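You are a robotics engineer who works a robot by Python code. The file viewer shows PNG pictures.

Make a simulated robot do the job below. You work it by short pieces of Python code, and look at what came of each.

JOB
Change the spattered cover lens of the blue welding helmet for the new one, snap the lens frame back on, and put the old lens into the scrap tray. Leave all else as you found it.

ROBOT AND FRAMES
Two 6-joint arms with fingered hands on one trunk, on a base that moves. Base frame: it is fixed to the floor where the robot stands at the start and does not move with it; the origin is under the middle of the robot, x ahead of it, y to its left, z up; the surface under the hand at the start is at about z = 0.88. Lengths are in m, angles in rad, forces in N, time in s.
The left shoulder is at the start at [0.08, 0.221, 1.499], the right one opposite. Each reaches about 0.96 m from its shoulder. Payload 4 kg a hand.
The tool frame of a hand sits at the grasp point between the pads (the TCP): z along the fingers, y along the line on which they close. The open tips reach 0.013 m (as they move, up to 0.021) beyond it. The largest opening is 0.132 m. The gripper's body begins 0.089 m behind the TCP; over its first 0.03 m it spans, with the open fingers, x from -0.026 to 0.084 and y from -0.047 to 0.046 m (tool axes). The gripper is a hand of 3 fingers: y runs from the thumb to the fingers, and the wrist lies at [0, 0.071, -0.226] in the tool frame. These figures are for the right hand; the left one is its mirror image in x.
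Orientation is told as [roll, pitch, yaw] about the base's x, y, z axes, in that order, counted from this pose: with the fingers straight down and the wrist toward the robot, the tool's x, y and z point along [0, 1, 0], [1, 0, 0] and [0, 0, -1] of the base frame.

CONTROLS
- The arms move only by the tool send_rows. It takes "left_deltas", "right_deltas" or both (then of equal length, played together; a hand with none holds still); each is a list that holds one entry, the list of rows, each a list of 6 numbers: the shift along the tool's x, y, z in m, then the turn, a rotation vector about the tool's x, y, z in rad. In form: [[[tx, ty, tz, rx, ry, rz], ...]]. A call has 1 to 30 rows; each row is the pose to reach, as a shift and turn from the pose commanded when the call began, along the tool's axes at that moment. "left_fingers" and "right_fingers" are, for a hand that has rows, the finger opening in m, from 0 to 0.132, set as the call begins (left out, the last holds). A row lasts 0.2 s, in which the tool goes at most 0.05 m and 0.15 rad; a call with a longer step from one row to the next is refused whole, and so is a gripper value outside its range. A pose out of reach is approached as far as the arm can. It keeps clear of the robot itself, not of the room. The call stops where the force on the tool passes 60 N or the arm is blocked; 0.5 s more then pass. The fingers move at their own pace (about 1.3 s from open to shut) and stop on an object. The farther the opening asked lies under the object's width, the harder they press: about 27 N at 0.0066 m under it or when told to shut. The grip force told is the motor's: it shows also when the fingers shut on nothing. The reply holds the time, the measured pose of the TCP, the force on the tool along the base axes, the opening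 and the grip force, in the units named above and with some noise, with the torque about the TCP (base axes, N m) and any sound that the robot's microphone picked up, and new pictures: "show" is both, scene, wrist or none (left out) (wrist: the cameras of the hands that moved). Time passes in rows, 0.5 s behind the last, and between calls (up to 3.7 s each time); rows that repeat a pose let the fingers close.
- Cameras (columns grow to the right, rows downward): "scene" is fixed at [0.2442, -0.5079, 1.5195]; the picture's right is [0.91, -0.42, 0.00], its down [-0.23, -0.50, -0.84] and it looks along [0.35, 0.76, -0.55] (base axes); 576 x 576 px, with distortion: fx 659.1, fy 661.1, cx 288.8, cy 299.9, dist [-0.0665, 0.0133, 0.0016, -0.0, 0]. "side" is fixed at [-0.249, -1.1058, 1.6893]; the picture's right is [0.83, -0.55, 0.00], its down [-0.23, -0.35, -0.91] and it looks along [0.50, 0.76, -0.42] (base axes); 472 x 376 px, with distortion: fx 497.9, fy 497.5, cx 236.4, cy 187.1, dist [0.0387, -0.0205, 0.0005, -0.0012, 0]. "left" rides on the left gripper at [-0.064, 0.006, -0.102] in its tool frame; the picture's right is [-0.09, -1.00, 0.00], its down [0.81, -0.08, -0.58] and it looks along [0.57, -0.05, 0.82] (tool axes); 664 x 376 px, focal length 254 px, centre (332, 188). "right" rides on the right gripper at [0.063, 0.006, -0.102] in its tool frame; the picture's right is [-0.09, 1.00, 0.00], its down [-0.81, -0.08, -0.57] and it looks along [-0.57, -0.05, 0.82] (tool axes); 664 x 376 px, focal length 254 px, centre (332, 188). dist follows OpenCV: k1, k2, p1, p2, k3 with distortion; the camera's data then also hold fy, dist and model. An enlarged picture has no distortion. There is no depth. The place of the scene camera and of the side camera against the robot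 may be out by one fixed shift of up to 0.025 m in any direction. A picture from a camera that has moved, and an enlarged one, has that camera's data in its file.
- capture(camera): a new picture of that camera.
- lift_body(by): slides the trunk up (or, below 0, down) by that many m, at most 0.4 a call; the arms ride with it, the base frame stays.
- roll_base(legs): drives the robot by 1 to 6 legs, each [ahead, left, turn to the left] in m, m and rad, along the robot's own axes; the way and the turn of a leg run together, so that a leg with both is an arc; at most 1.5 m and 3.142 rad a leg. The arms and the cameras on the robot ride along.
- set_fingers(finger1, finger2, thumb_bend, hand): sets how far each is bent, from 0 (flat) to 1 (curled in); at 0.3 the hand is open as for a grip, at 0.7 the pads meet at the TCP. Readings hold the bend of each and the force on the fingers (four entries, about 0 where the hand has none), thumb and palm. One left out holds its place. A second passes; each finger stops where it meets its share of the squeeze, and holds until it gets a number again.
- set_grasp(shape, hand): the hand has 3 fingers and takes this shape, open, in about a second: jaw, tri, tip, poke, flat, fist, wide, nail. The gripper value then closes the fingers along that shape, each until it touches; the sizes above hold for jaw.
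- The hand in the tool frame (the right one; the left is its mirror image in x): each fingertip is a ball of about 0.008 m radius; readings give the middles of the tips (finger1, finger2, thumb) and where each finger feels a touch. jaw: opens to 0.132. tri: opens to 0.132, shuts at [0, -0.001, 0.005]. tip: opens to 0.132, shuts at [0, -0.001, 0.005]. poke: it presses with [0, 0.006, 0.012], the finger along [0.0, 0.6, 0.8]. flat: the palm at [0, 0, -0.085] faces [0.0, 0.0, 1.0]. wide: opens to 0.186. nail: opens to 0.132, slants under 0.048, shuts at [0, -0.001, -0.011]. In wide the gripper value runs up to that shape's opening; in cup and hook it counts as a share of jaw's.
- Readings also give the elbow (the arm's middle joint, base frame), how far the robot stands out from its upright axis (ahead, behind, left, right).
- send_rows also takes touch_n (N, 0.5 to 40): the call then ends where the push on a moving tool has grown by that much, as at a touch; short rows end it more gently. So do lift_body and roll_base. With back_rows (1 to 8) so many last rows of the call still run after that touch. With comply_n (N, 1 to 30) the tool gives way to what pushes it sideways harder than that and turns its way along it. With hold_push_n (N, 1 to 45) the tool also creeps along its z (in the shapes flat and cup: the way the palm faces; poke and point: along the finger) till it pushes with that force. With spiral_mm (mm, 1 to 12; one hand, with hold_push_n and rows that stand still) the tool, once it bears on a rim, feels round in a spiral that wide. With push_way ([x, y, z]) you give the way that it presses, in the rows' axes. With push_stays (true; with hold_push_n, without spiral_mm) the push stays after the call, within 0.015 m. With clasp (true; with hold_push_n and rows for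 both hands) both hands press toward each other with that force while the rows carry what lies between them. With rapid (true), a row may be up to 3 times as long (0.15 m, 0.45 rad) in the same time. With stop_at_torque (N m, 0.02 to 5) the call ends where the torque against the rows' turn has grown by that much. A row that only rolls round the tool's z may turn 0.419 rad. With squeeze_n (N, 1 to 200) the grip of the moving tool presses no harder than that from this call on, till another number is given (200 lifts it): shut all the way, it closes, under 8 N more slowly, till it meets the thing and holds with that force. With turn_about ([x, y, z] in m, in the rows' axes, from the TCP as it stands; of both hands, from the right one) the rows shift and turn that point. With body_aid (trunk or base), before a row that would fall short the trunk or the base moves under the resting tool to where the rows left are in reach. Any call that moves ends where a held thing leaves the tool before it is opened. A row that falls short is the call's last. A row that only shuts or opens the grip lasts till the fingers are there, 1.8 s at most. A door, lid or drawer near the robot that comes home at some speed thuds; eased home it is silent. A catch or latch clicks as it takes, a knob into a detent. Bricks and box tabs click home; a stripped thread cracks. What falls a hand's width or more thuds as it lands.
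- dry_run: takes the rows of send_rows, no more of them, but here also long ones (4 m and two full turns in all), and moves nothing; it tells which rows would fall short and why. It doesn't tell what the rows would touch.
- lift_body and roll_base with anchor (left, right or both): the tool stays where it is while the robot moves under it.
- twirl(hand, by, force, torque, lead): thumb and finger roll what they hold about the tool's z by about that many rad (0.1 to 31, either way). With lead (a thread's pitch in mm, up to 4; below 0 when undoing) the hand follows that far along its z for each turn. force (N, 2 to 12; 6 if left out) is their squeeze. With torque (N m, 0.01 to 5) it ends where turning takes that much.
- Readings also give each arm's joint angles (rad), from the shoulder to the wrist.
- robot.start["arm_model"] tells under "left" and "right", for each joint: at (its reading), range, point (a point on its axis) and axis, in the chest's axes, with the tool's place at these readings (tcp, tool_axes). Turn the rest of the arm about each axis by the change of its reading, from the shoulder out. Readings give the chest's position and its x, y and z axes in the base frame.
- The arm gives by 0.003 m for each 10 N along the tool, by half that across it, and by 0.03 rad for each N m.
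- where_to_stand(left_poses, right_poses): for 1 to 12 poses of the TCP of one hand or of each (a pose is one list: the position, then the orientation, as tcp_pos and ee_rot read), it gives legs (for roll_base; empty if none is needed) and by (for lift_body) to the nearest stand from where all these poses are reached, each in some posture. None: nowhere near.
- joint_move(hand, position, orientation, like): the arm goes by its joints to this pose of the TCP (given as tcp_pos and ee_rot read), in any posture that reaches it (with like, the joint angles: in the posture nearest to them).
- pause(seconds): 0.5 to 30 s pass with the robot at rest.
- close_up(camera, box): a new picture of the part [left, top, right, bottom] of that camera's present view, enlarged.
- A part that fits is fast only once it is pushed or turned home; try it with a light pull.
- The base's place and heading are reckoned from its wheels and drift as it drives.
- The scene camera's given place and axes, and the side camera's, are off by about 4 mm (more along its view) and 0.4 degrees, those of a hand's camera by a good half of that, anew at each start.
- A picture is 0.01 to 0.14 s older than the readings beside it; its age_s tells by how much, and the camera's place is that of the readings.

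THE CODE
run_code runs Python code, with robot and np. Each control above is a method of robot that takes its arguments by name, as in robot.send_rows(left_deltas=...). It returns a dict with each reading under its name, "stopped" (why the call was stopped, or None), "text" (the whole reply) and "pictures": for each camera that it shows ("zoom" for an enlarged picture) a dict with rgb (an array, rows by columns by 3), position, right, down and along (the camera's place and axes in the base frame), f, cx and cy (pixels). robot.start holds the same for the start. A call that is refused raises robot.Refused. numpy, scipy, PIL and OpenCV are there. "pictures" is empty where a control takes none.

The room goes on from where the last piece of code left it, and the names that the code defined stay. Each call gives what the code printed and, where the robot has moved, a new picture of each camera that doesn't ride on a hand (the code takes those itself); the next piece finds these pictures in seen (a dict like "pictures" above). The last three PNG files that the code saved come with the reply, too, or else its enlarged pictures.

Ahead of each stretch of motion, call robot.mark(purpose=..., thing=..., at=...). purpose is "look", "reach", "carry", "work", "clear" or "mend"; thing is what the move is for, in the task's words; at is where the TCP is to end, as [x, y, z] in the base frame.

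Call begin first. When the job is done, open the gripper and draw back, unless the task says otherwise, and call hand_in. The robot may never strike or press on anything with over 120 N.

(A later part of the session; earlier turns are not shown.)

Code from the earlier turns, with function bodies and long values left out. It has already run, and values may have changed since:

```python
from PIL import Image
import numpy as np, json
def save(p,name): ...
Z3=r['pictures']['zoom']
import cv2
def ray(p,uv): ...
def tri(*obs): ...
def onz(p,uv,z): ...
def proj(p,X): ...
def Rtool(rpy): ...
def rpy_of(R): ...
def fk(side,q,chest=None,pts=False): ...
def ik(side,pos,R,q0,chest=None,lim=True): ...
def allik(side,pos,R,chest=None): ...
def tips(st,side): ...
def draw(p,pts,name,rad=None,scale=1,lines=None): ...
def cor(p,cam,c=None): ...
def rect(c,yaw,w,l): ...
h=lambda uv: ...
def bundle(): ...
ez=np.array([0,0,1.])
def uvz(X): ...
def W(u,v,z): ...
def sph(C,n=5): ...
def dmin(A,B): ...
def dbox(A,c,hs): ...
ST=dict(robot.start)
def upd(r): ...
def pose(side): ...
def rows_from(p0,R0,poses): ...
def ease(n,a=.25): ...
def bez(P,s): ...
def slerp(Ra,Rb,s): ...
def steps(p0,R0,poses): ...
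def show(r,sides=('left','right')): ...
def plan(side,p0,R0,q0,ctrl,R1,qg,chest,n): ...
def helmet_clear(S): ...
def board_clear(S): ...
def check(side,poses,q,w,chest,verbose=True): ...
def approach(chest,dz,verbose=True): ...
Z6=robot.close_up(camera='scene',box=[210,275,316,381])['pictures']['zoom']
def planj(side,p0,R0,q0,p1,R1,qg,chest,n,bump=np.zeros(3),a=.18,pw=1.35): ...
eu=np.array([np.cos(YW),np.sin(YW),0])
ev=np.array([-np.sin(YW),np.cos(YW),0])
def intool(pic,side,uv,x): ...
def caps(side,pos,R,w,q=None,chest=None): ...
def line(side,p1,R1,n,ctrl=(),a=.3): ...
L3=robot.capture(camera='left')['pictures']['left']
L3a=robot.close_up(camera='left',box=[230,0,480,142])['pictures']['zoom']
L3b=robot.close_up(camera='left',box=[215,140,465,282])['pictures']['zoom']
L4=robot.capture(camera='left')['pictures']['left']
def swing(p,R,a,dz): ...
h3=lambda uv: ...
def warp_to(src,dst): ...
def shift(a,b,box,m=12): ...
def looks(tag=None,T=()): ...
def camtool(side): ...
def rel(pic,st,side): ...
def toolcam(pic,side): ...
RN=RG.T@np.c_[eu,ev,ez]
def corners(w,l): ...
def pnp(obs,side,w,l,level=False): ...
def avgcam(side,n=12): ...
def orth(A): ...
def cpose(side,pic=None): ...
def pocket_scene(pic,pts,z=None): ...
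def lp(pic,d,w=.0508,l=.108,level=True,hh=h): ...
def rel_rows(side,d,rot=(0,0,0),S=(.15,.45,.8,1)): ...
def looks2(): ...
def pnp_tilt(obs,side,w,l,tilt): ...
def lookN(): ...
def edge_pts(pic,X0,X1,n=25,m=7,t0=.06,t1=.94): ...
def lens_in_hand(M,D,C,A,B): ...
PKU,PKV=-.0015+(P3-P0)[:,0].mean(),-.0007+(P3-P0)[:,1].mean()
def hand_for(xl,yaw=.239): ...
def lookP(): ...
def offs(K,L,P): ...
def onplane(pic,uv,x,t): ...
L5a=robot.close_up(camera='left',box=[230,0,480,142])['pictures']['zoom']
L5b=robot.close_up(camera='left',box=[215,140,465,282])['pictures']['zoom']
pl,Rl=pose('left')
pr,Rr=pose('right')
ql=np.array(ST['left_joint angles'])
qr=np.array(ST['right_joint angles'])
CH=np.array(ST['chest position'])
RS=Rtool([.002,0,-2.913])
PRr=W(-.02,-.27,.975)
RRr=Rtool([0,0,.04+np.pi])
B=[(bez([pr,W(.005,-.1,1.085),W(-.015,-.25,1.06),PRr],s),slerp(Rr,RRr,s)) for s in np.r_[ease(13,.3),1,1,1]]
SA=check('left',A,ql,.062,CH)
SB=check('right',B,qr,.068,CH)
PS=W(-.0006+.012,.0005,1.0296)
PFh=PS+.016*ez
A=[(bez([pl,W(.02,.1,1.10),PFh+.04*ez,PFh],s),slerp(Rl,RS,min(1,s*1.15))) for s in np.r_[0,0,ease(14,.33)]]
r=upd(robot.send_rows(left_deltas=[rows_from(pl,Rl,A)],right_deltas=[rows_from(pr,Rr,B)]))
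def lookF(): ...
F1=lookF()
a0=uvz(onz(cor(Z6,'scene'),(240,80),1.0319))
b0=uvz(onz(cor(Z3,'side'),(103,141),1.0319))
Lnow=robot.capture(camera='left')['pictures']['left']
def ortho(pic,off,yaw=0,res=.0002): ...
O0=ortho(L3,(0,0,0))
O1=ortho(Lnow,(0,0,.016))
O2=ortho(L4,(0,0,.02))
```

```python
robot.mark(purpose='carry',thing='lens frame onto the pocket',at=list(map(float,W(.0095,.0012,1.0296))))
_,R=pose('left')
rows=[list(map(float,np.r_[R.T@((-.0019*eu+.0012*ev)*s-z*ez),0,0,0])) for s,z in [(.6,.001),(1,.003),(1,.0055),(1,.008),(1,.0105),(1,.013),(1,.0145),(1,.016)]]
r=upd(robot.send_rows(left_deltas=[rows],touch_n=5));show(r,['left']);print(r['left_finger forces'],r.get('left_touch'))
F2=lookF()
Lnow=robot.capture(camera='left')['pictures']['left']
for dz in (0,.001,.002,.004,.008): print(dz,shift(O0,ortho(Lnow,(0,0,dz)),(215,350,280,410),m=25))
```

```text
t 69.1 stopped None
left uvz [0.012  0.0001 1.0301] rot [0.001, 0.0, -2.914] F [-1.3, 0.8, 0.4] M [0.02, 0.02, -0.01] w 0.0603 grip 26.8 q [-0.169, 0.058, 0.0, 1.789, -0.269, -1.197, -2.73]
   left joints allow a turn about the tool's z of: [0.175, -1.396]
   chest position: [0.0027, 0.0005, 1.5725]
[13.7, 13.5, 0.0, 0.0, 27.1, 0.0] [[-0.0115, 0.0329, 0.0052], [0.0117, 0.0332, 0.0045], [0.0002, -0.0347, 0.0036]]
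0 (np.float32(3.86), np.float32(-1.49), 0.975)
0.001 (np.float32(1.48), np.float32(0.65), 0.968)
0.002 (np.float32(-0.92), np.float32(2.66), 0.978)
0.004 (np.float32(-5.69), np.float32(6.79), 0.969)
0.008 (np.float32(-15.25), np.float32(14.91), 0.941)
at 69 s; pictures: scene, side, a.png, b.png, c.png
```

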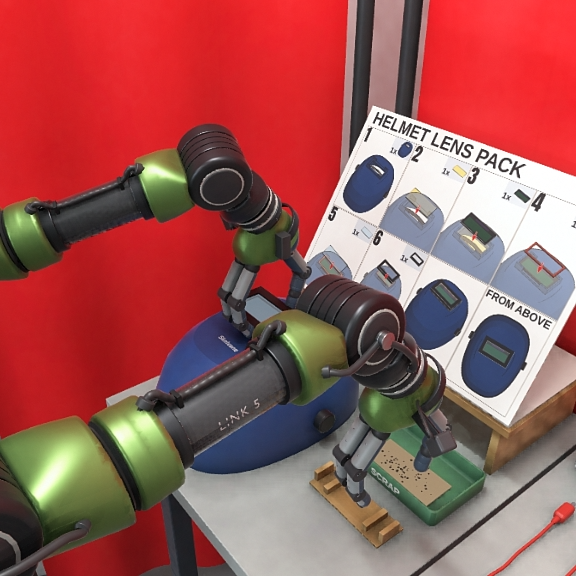

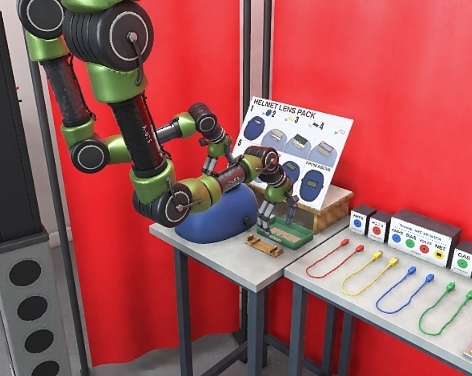

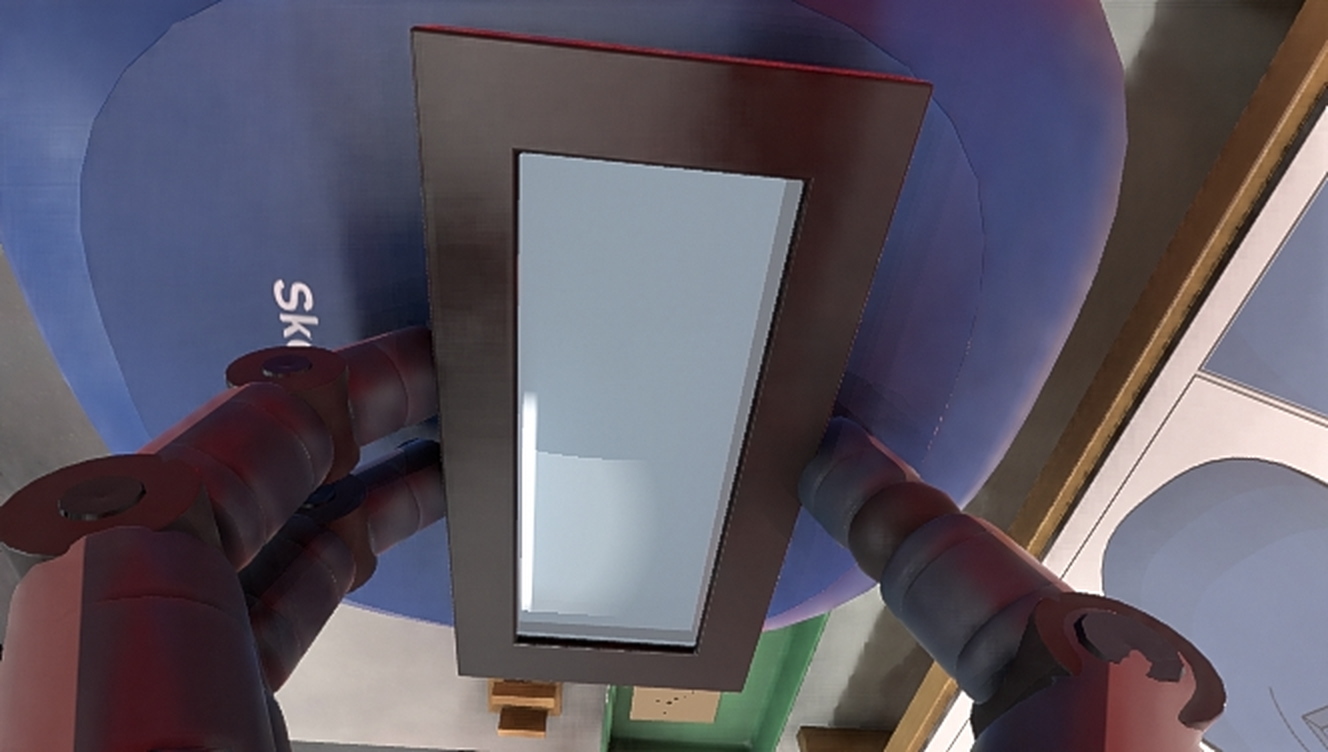

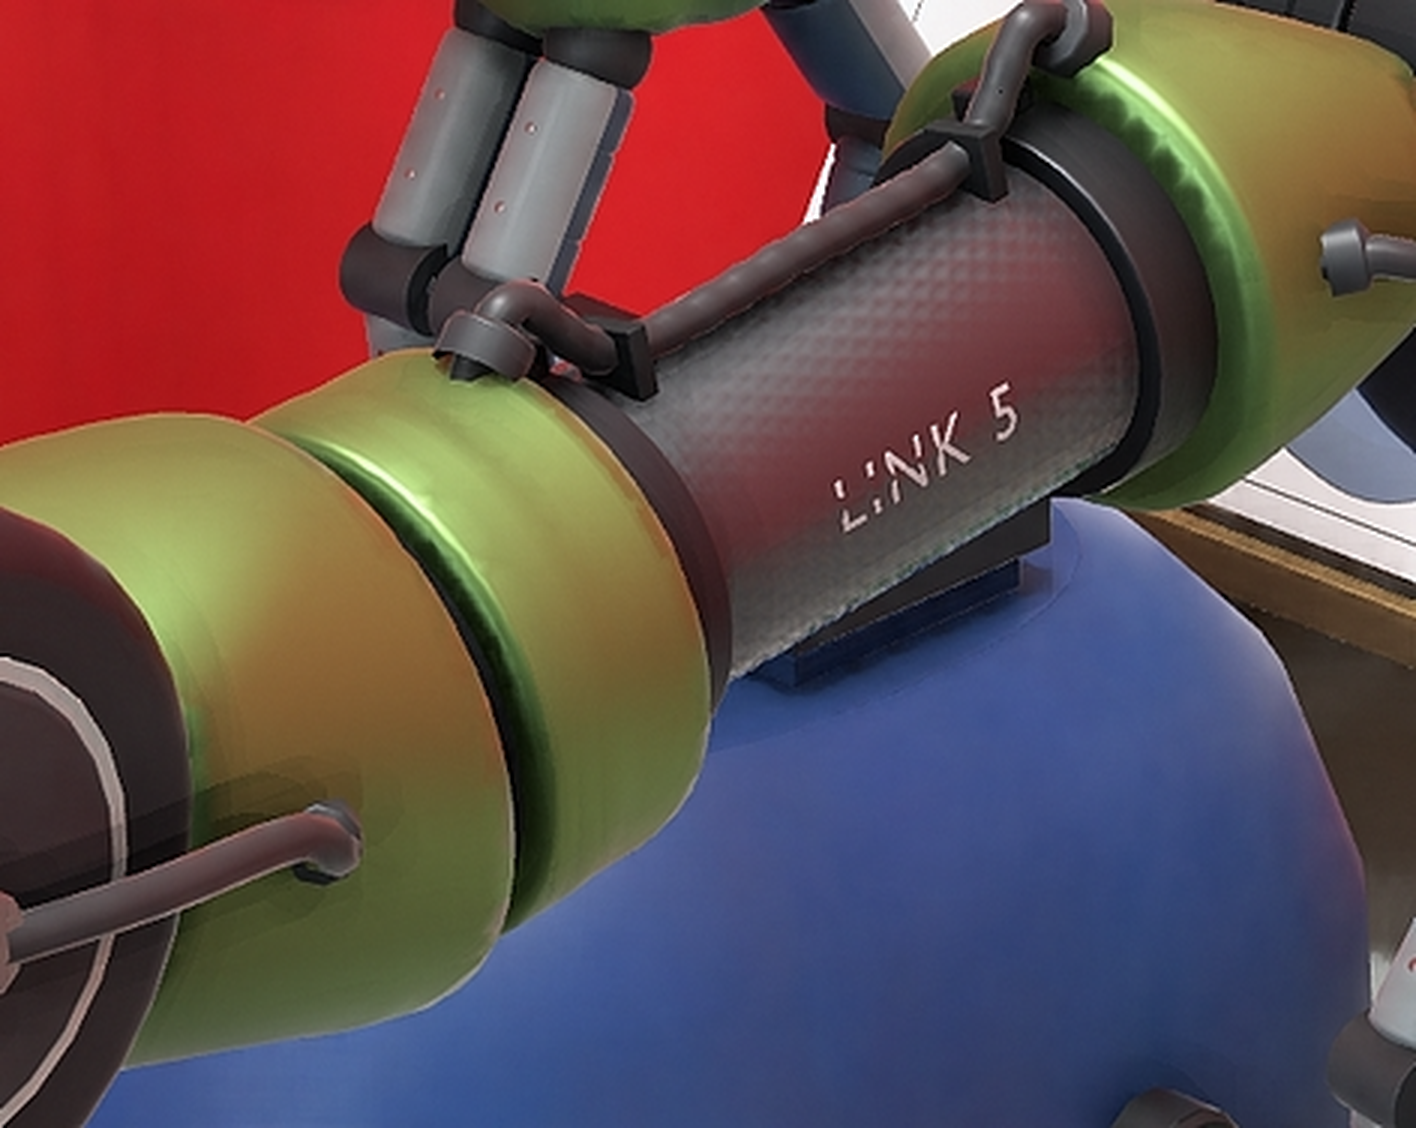

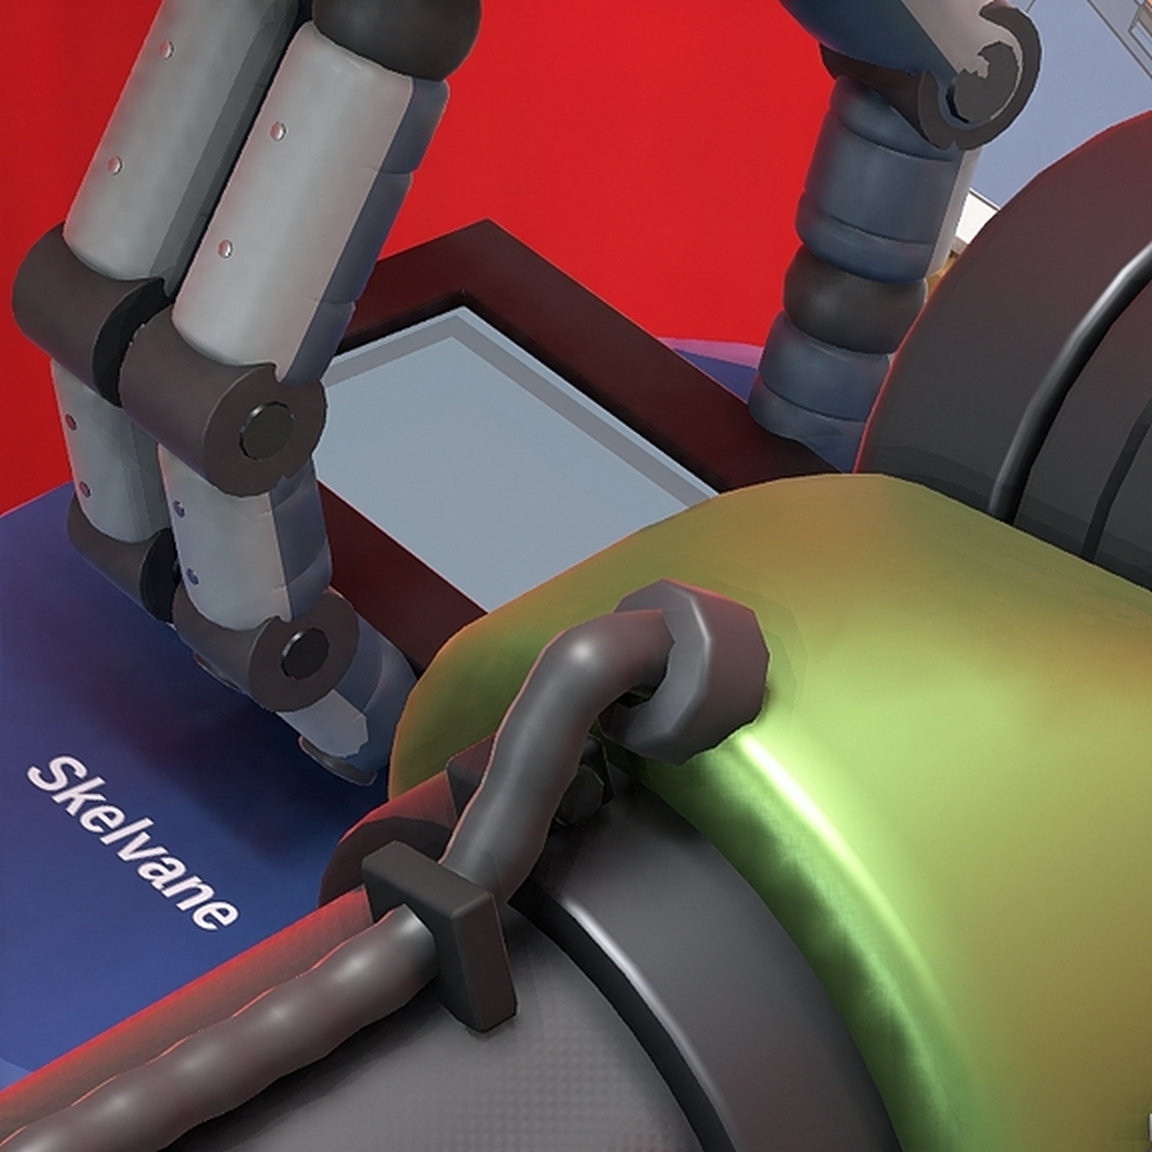

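```python
robot.mark(purpose='work',thing='snap the lens frame on',at=list(map(float,W(.0105,.0005,1.029))))
r=upd(robot.send_rows(left_deltas=[[[0]*6]*6],hold_push_n=20));show(r,['left']);print(r['left_finger forces'],r.get('left_touch'),r['left_fingertips'])
F3=lookF()
Lnow=robot.capture(camera='left')['pictures']['left']
for dz in (-.002,-.001,0,.001): print(dz,shift(O0,ortho(Lnow,(0,0,dz)),(215,350,280,410),m=25))
```

```text
t 70.6 stopped None
left uvz [0.0121 0.0008 1.0273] rot [0.004, 0.004, -2.915] F [-2.1, 2.4, 20.1] M [-0.04, 0.22, -0.04] w 0.0604 grip 27.5 q [-0.168, 0.061, 0.0, 1.772, -0.267, -1.182, -2.728]
   left joints allow a turn about the tool's z of: [0.175, -1.571]
   chest position: [-0.0003, -0.0005, 1.5729]
   heard: snap
[15.2, 15.3, 0.1, 0.0, 29.3, 0.0] [[-0.0115, 0.0339, 0.0046], [0.0114, 0.034, 0.0045], [0.0002, -0.033, 0.0027]] [[-0.0121, 0.0389, 0.0047], [0.0121, 0.0382, 0.005], [-0.0005, -0.0383, 0.0026]]
-0.002 (np.float32(-3.82), np.float32(1.05), 0.986)
-0.001 (np.float32(-6.29), np.float32(3.08), 0.982)
0 (np.float32(-8.78), np.float32(5.29), 0.979)
0.001 (np.float32(-11.26), np.float32(7.31), 0.972)
at 71 s; pictures: scene, side, a.png, b.png, c.png
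```

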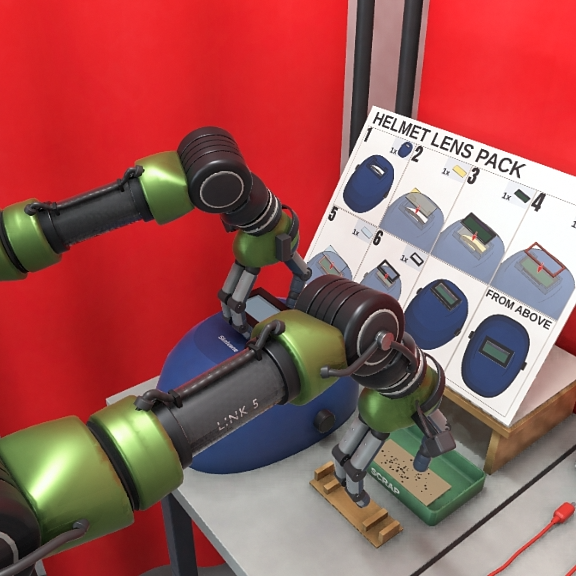

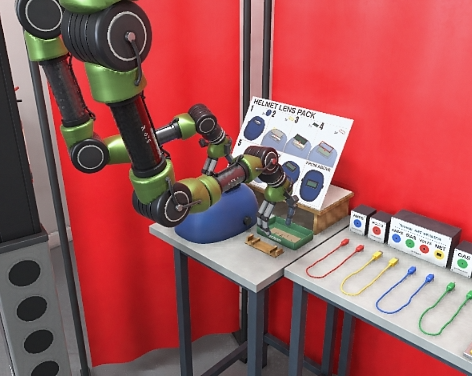

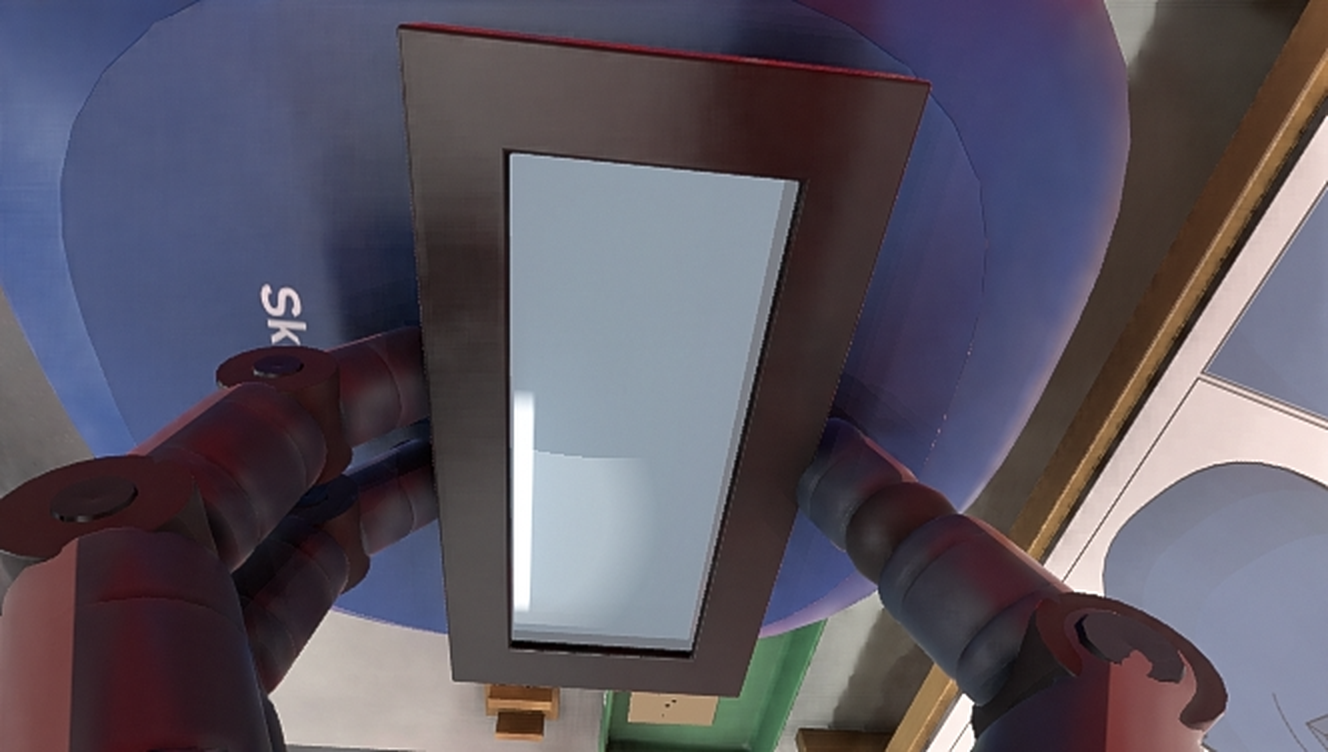

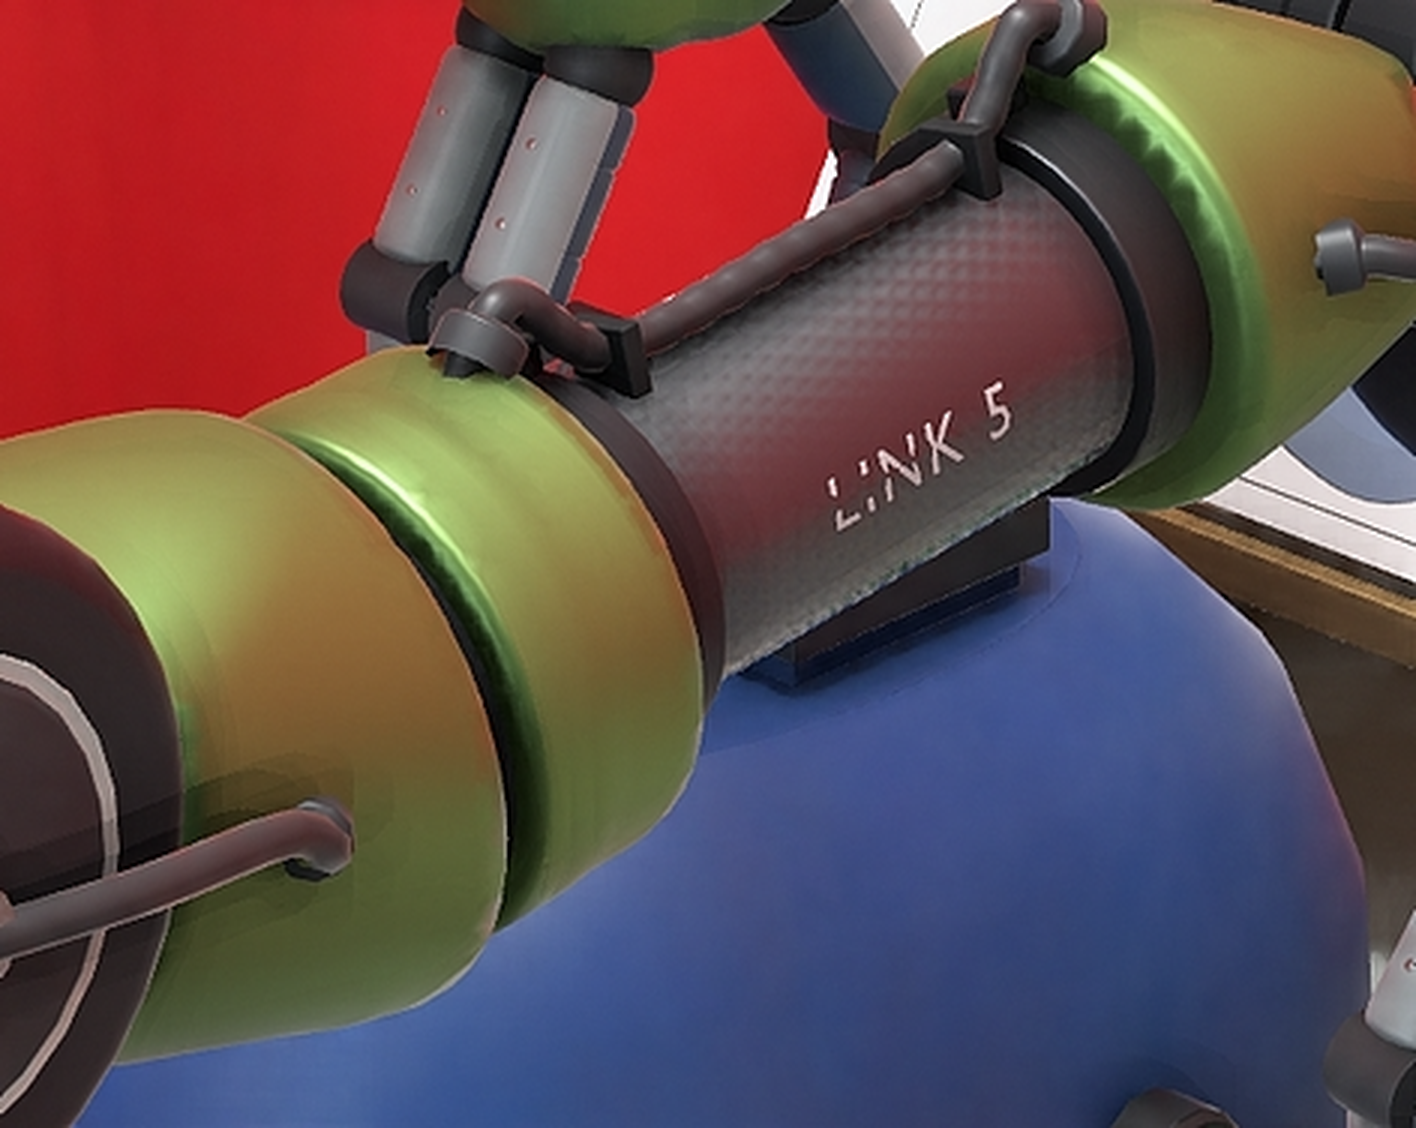

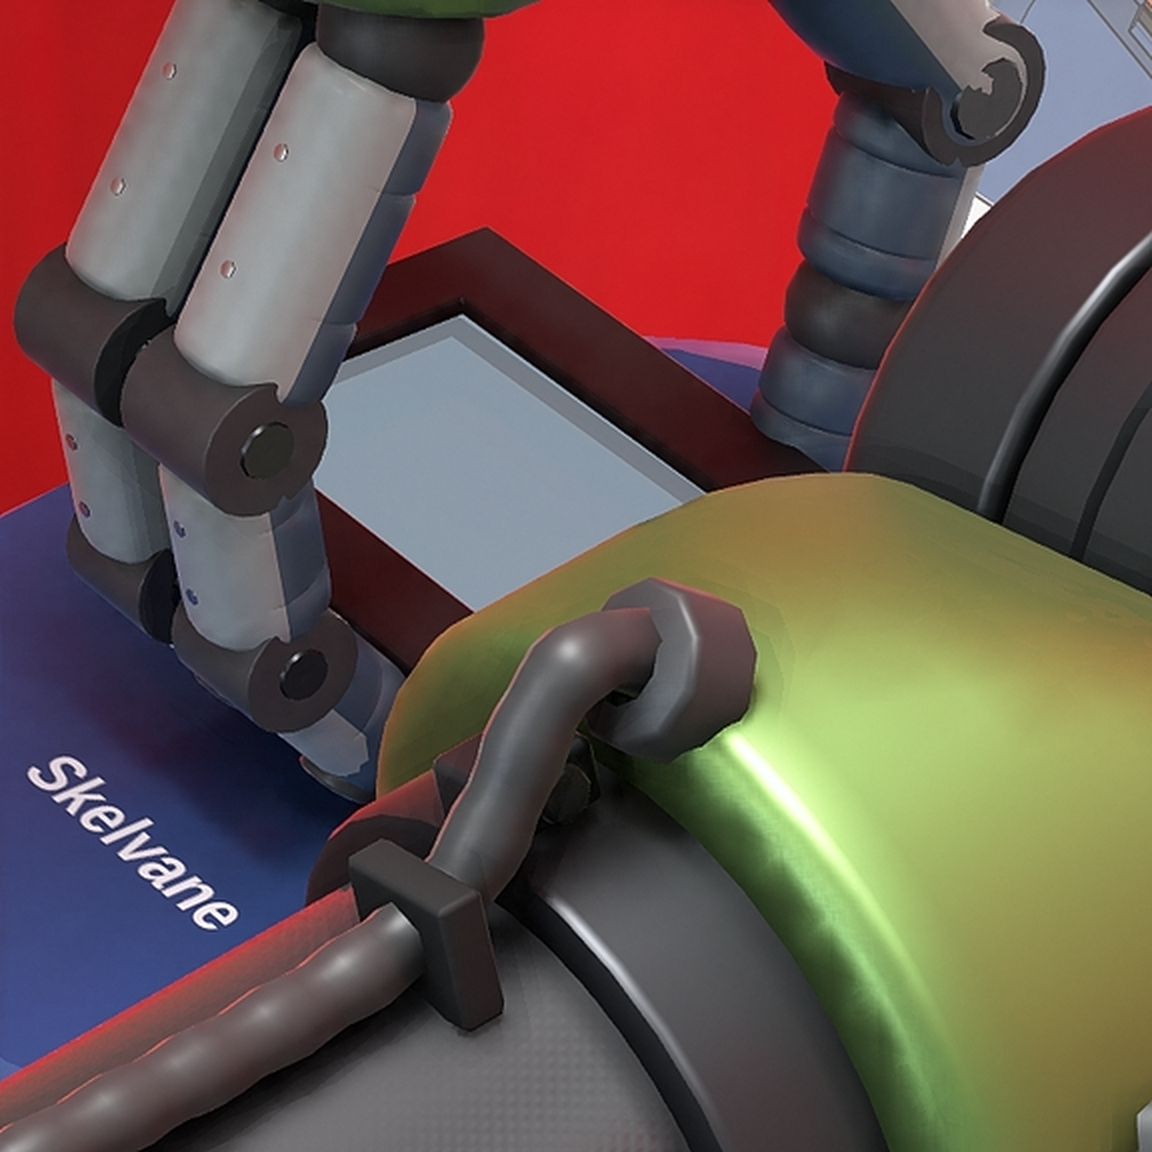

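```python
robot.mark(purpose='work',thing='check the lens frame with a light pull',at=list(map(float,W(.011,.0005,1.030))))
r=upd(robot.send_rows(left_deltas=[[[0]*6]*6],hold_push_n=2.5,push_way=[0,0,-1]));show(r,['left']);print(r['left_finger forces'])
print({k:v for k,v in r.items() if 'mean' in k})
F4=lookF()
Lnow=robot.capture(camera='left')['pictures']['left']
for dz in (-.001,0,.001): print(dz,shift(O0,ortho(Lnow,(0,0,dz)),(215,350,280,410),m=25))
```

```text
t 72.1 stopped None
left uvz [0.011  0.0003 1.0323] rot [0.002, 0.001, -2.915] F [-0.1, 0.8, -5.1] M [0.05, -0.07, -0.03] w 0.0609 grip 27.0 q [-0.169, 0.058, 0.0, 1.798, -0.269, -1.204, -2.731]
   left joints allow a turn about the tool's z of: [0.175, -1.396]
   chest position: [0.005, -0.0, 1.572]
[13.0, 13.0, 0.0, 0.1, 25.8, 0.0]
{'left_mean force': [-0.28, 0.55, 1.48], 'right_mean force': [-0.09, -0.12, -0.13]}
-0.001 (np.float32(0.23), np.float32(-2.17), 0.986)
0 (np.float32(-2.19), np.float32(-0.19), 0.991)
0.001 (np.float32(-4.64), np.float32(1.99), 0.988)
at 72 s; pictures: scene, side, a.png, b.png, c.png
```

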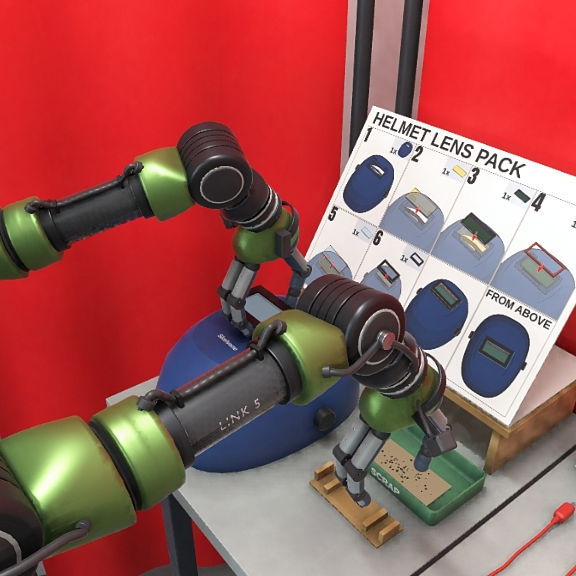

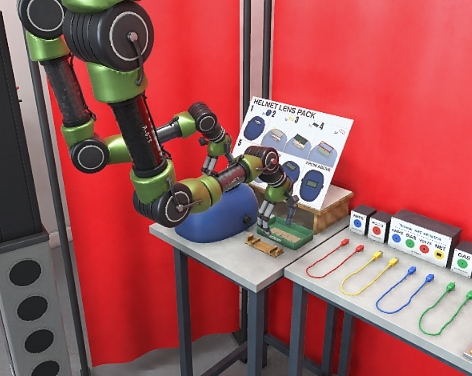

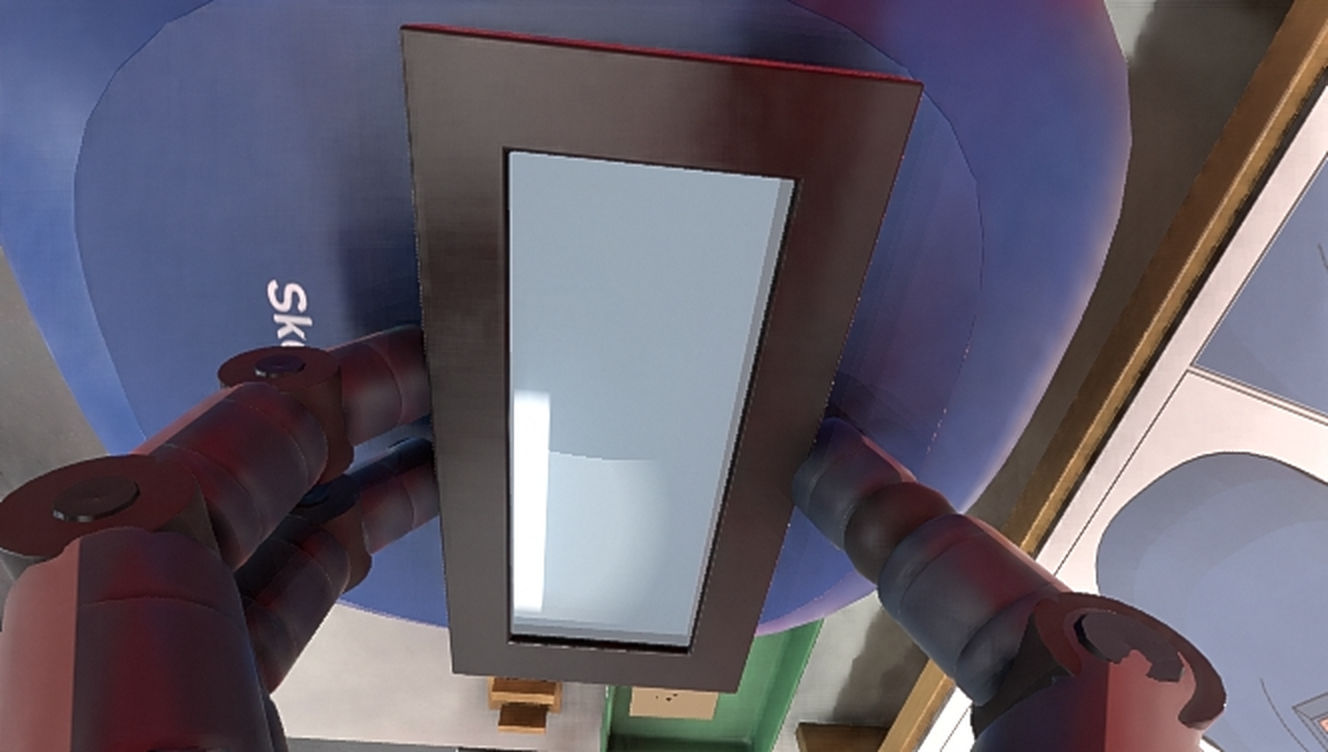

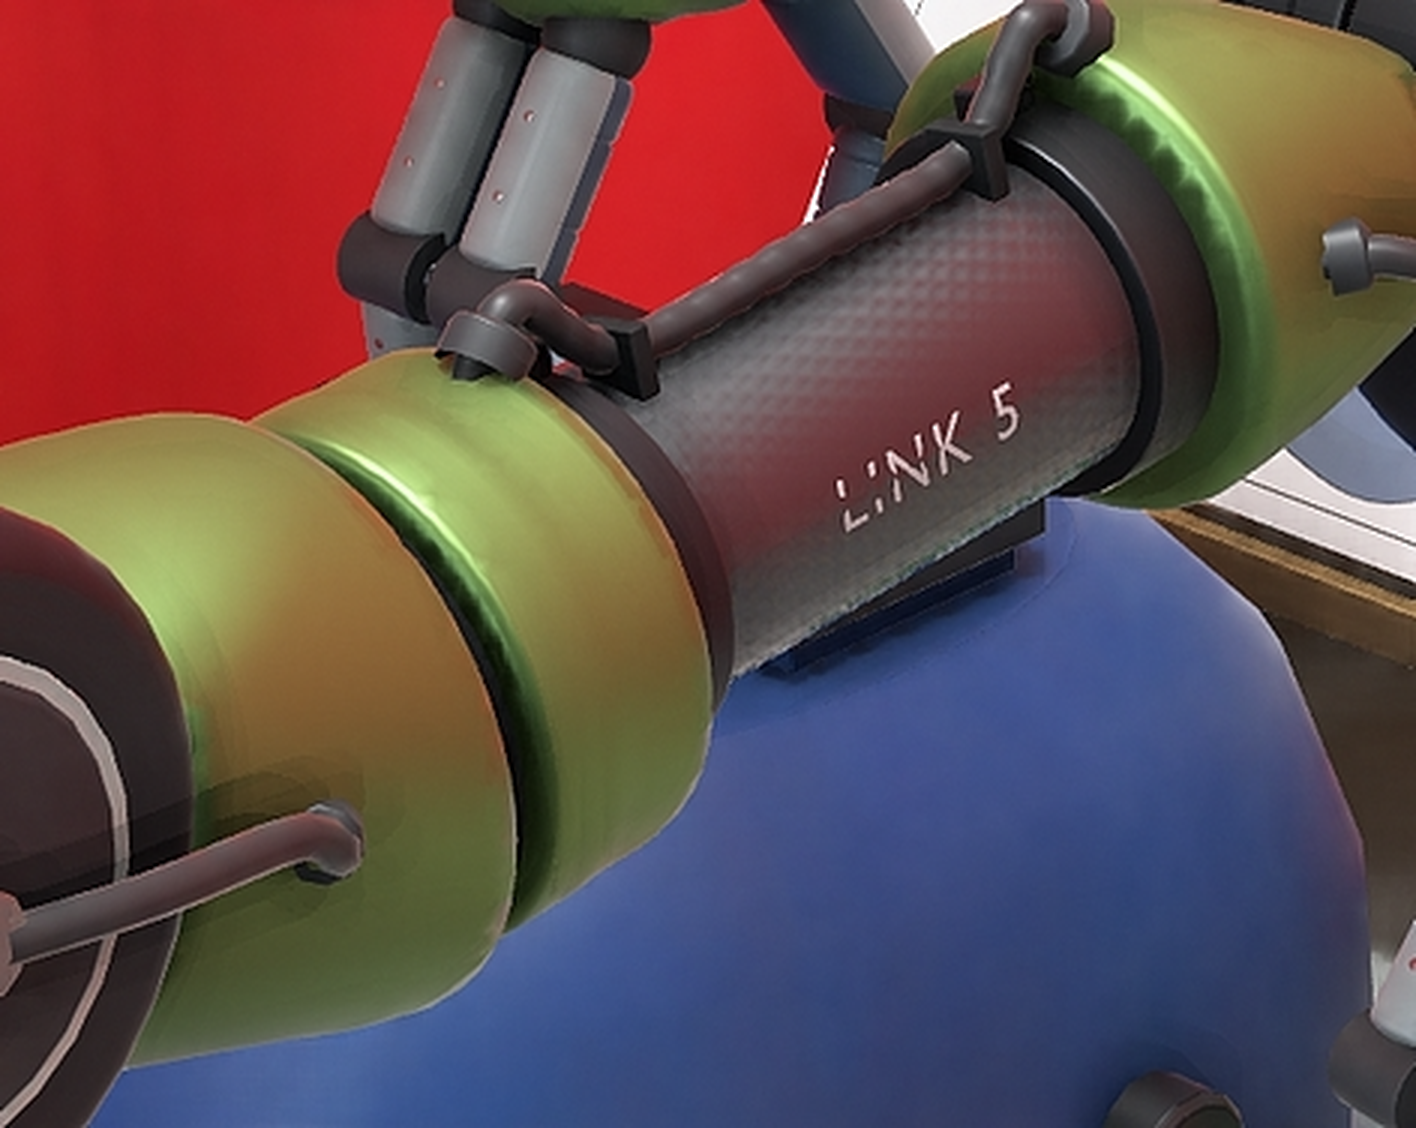

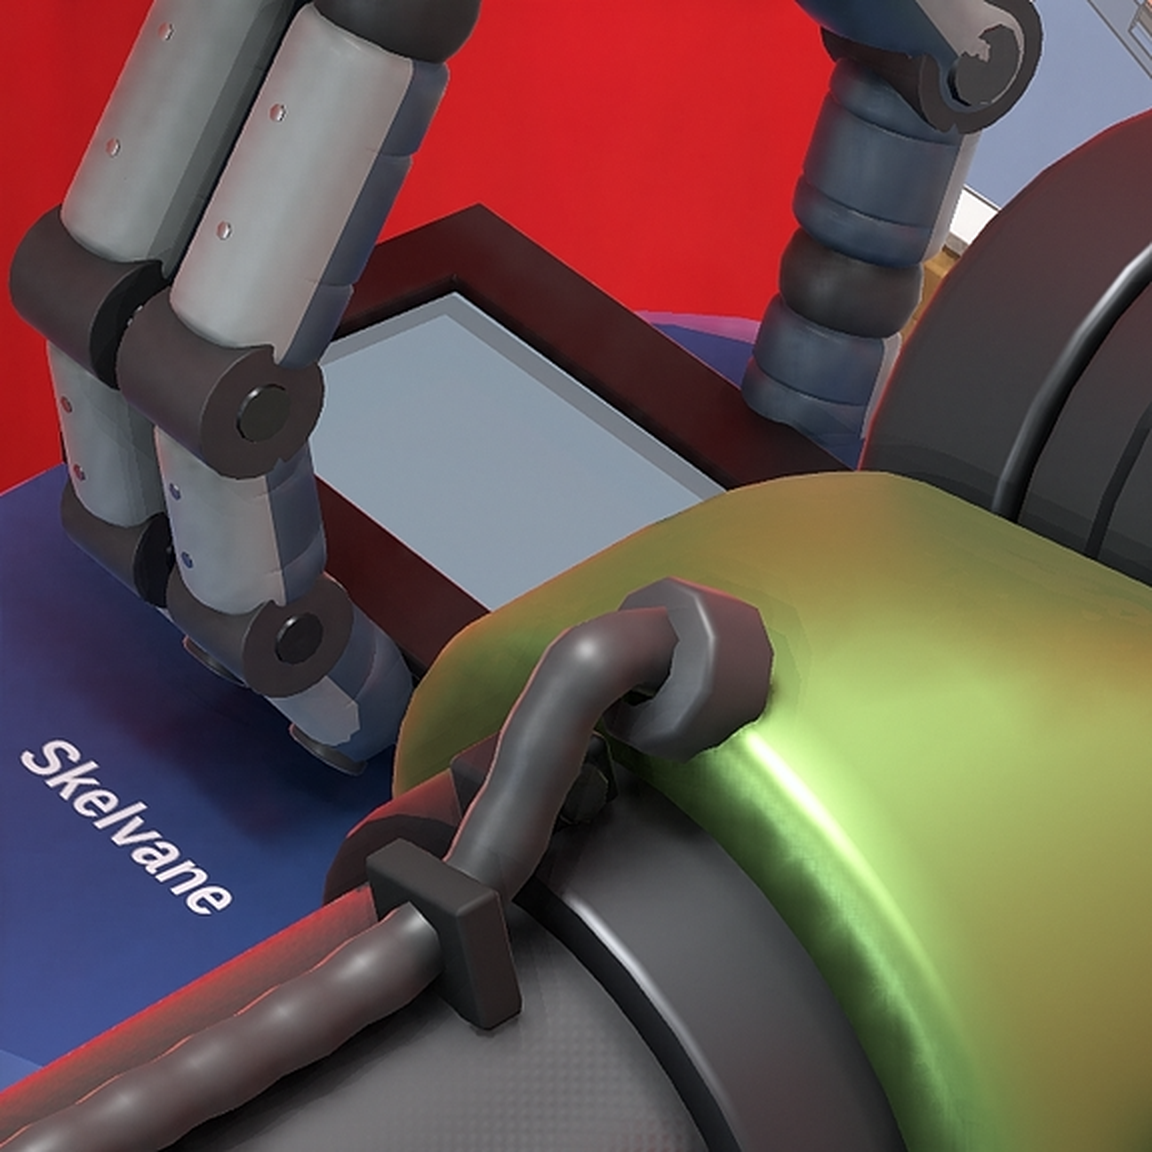

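```python
p,R=pose('left')
robot.mark(purpose='work',thing='lens frame',at=[float(x) for x in p-.0033*ez])
r=upd(robot.send_rows(left_deltas=[rel_rows('left',-.0036*ez,S=(.3,.7,1))]))
show(r,('left',))
a,b,c=lookF()
```

```text
t 73.0 stopped None
left uvz [0.0107 0.0014 1.0308] rot [0.002, 0.001, -2.915] F [0.2, -0.1, -4.4] M [0.01, 0.06, -0.01] w 0.0609 grip 26.8 q [-0.169, 0.056, 0.0, 1.791, -0.269, -1.197, -2.73]
   left joints allow a turn about the tool's z of: [0.175, -1.396]
   chest position: [0.0047, -0.0, 1.572]
at 73 s; pictures: scene, side, a.png, b.png, c.png
```

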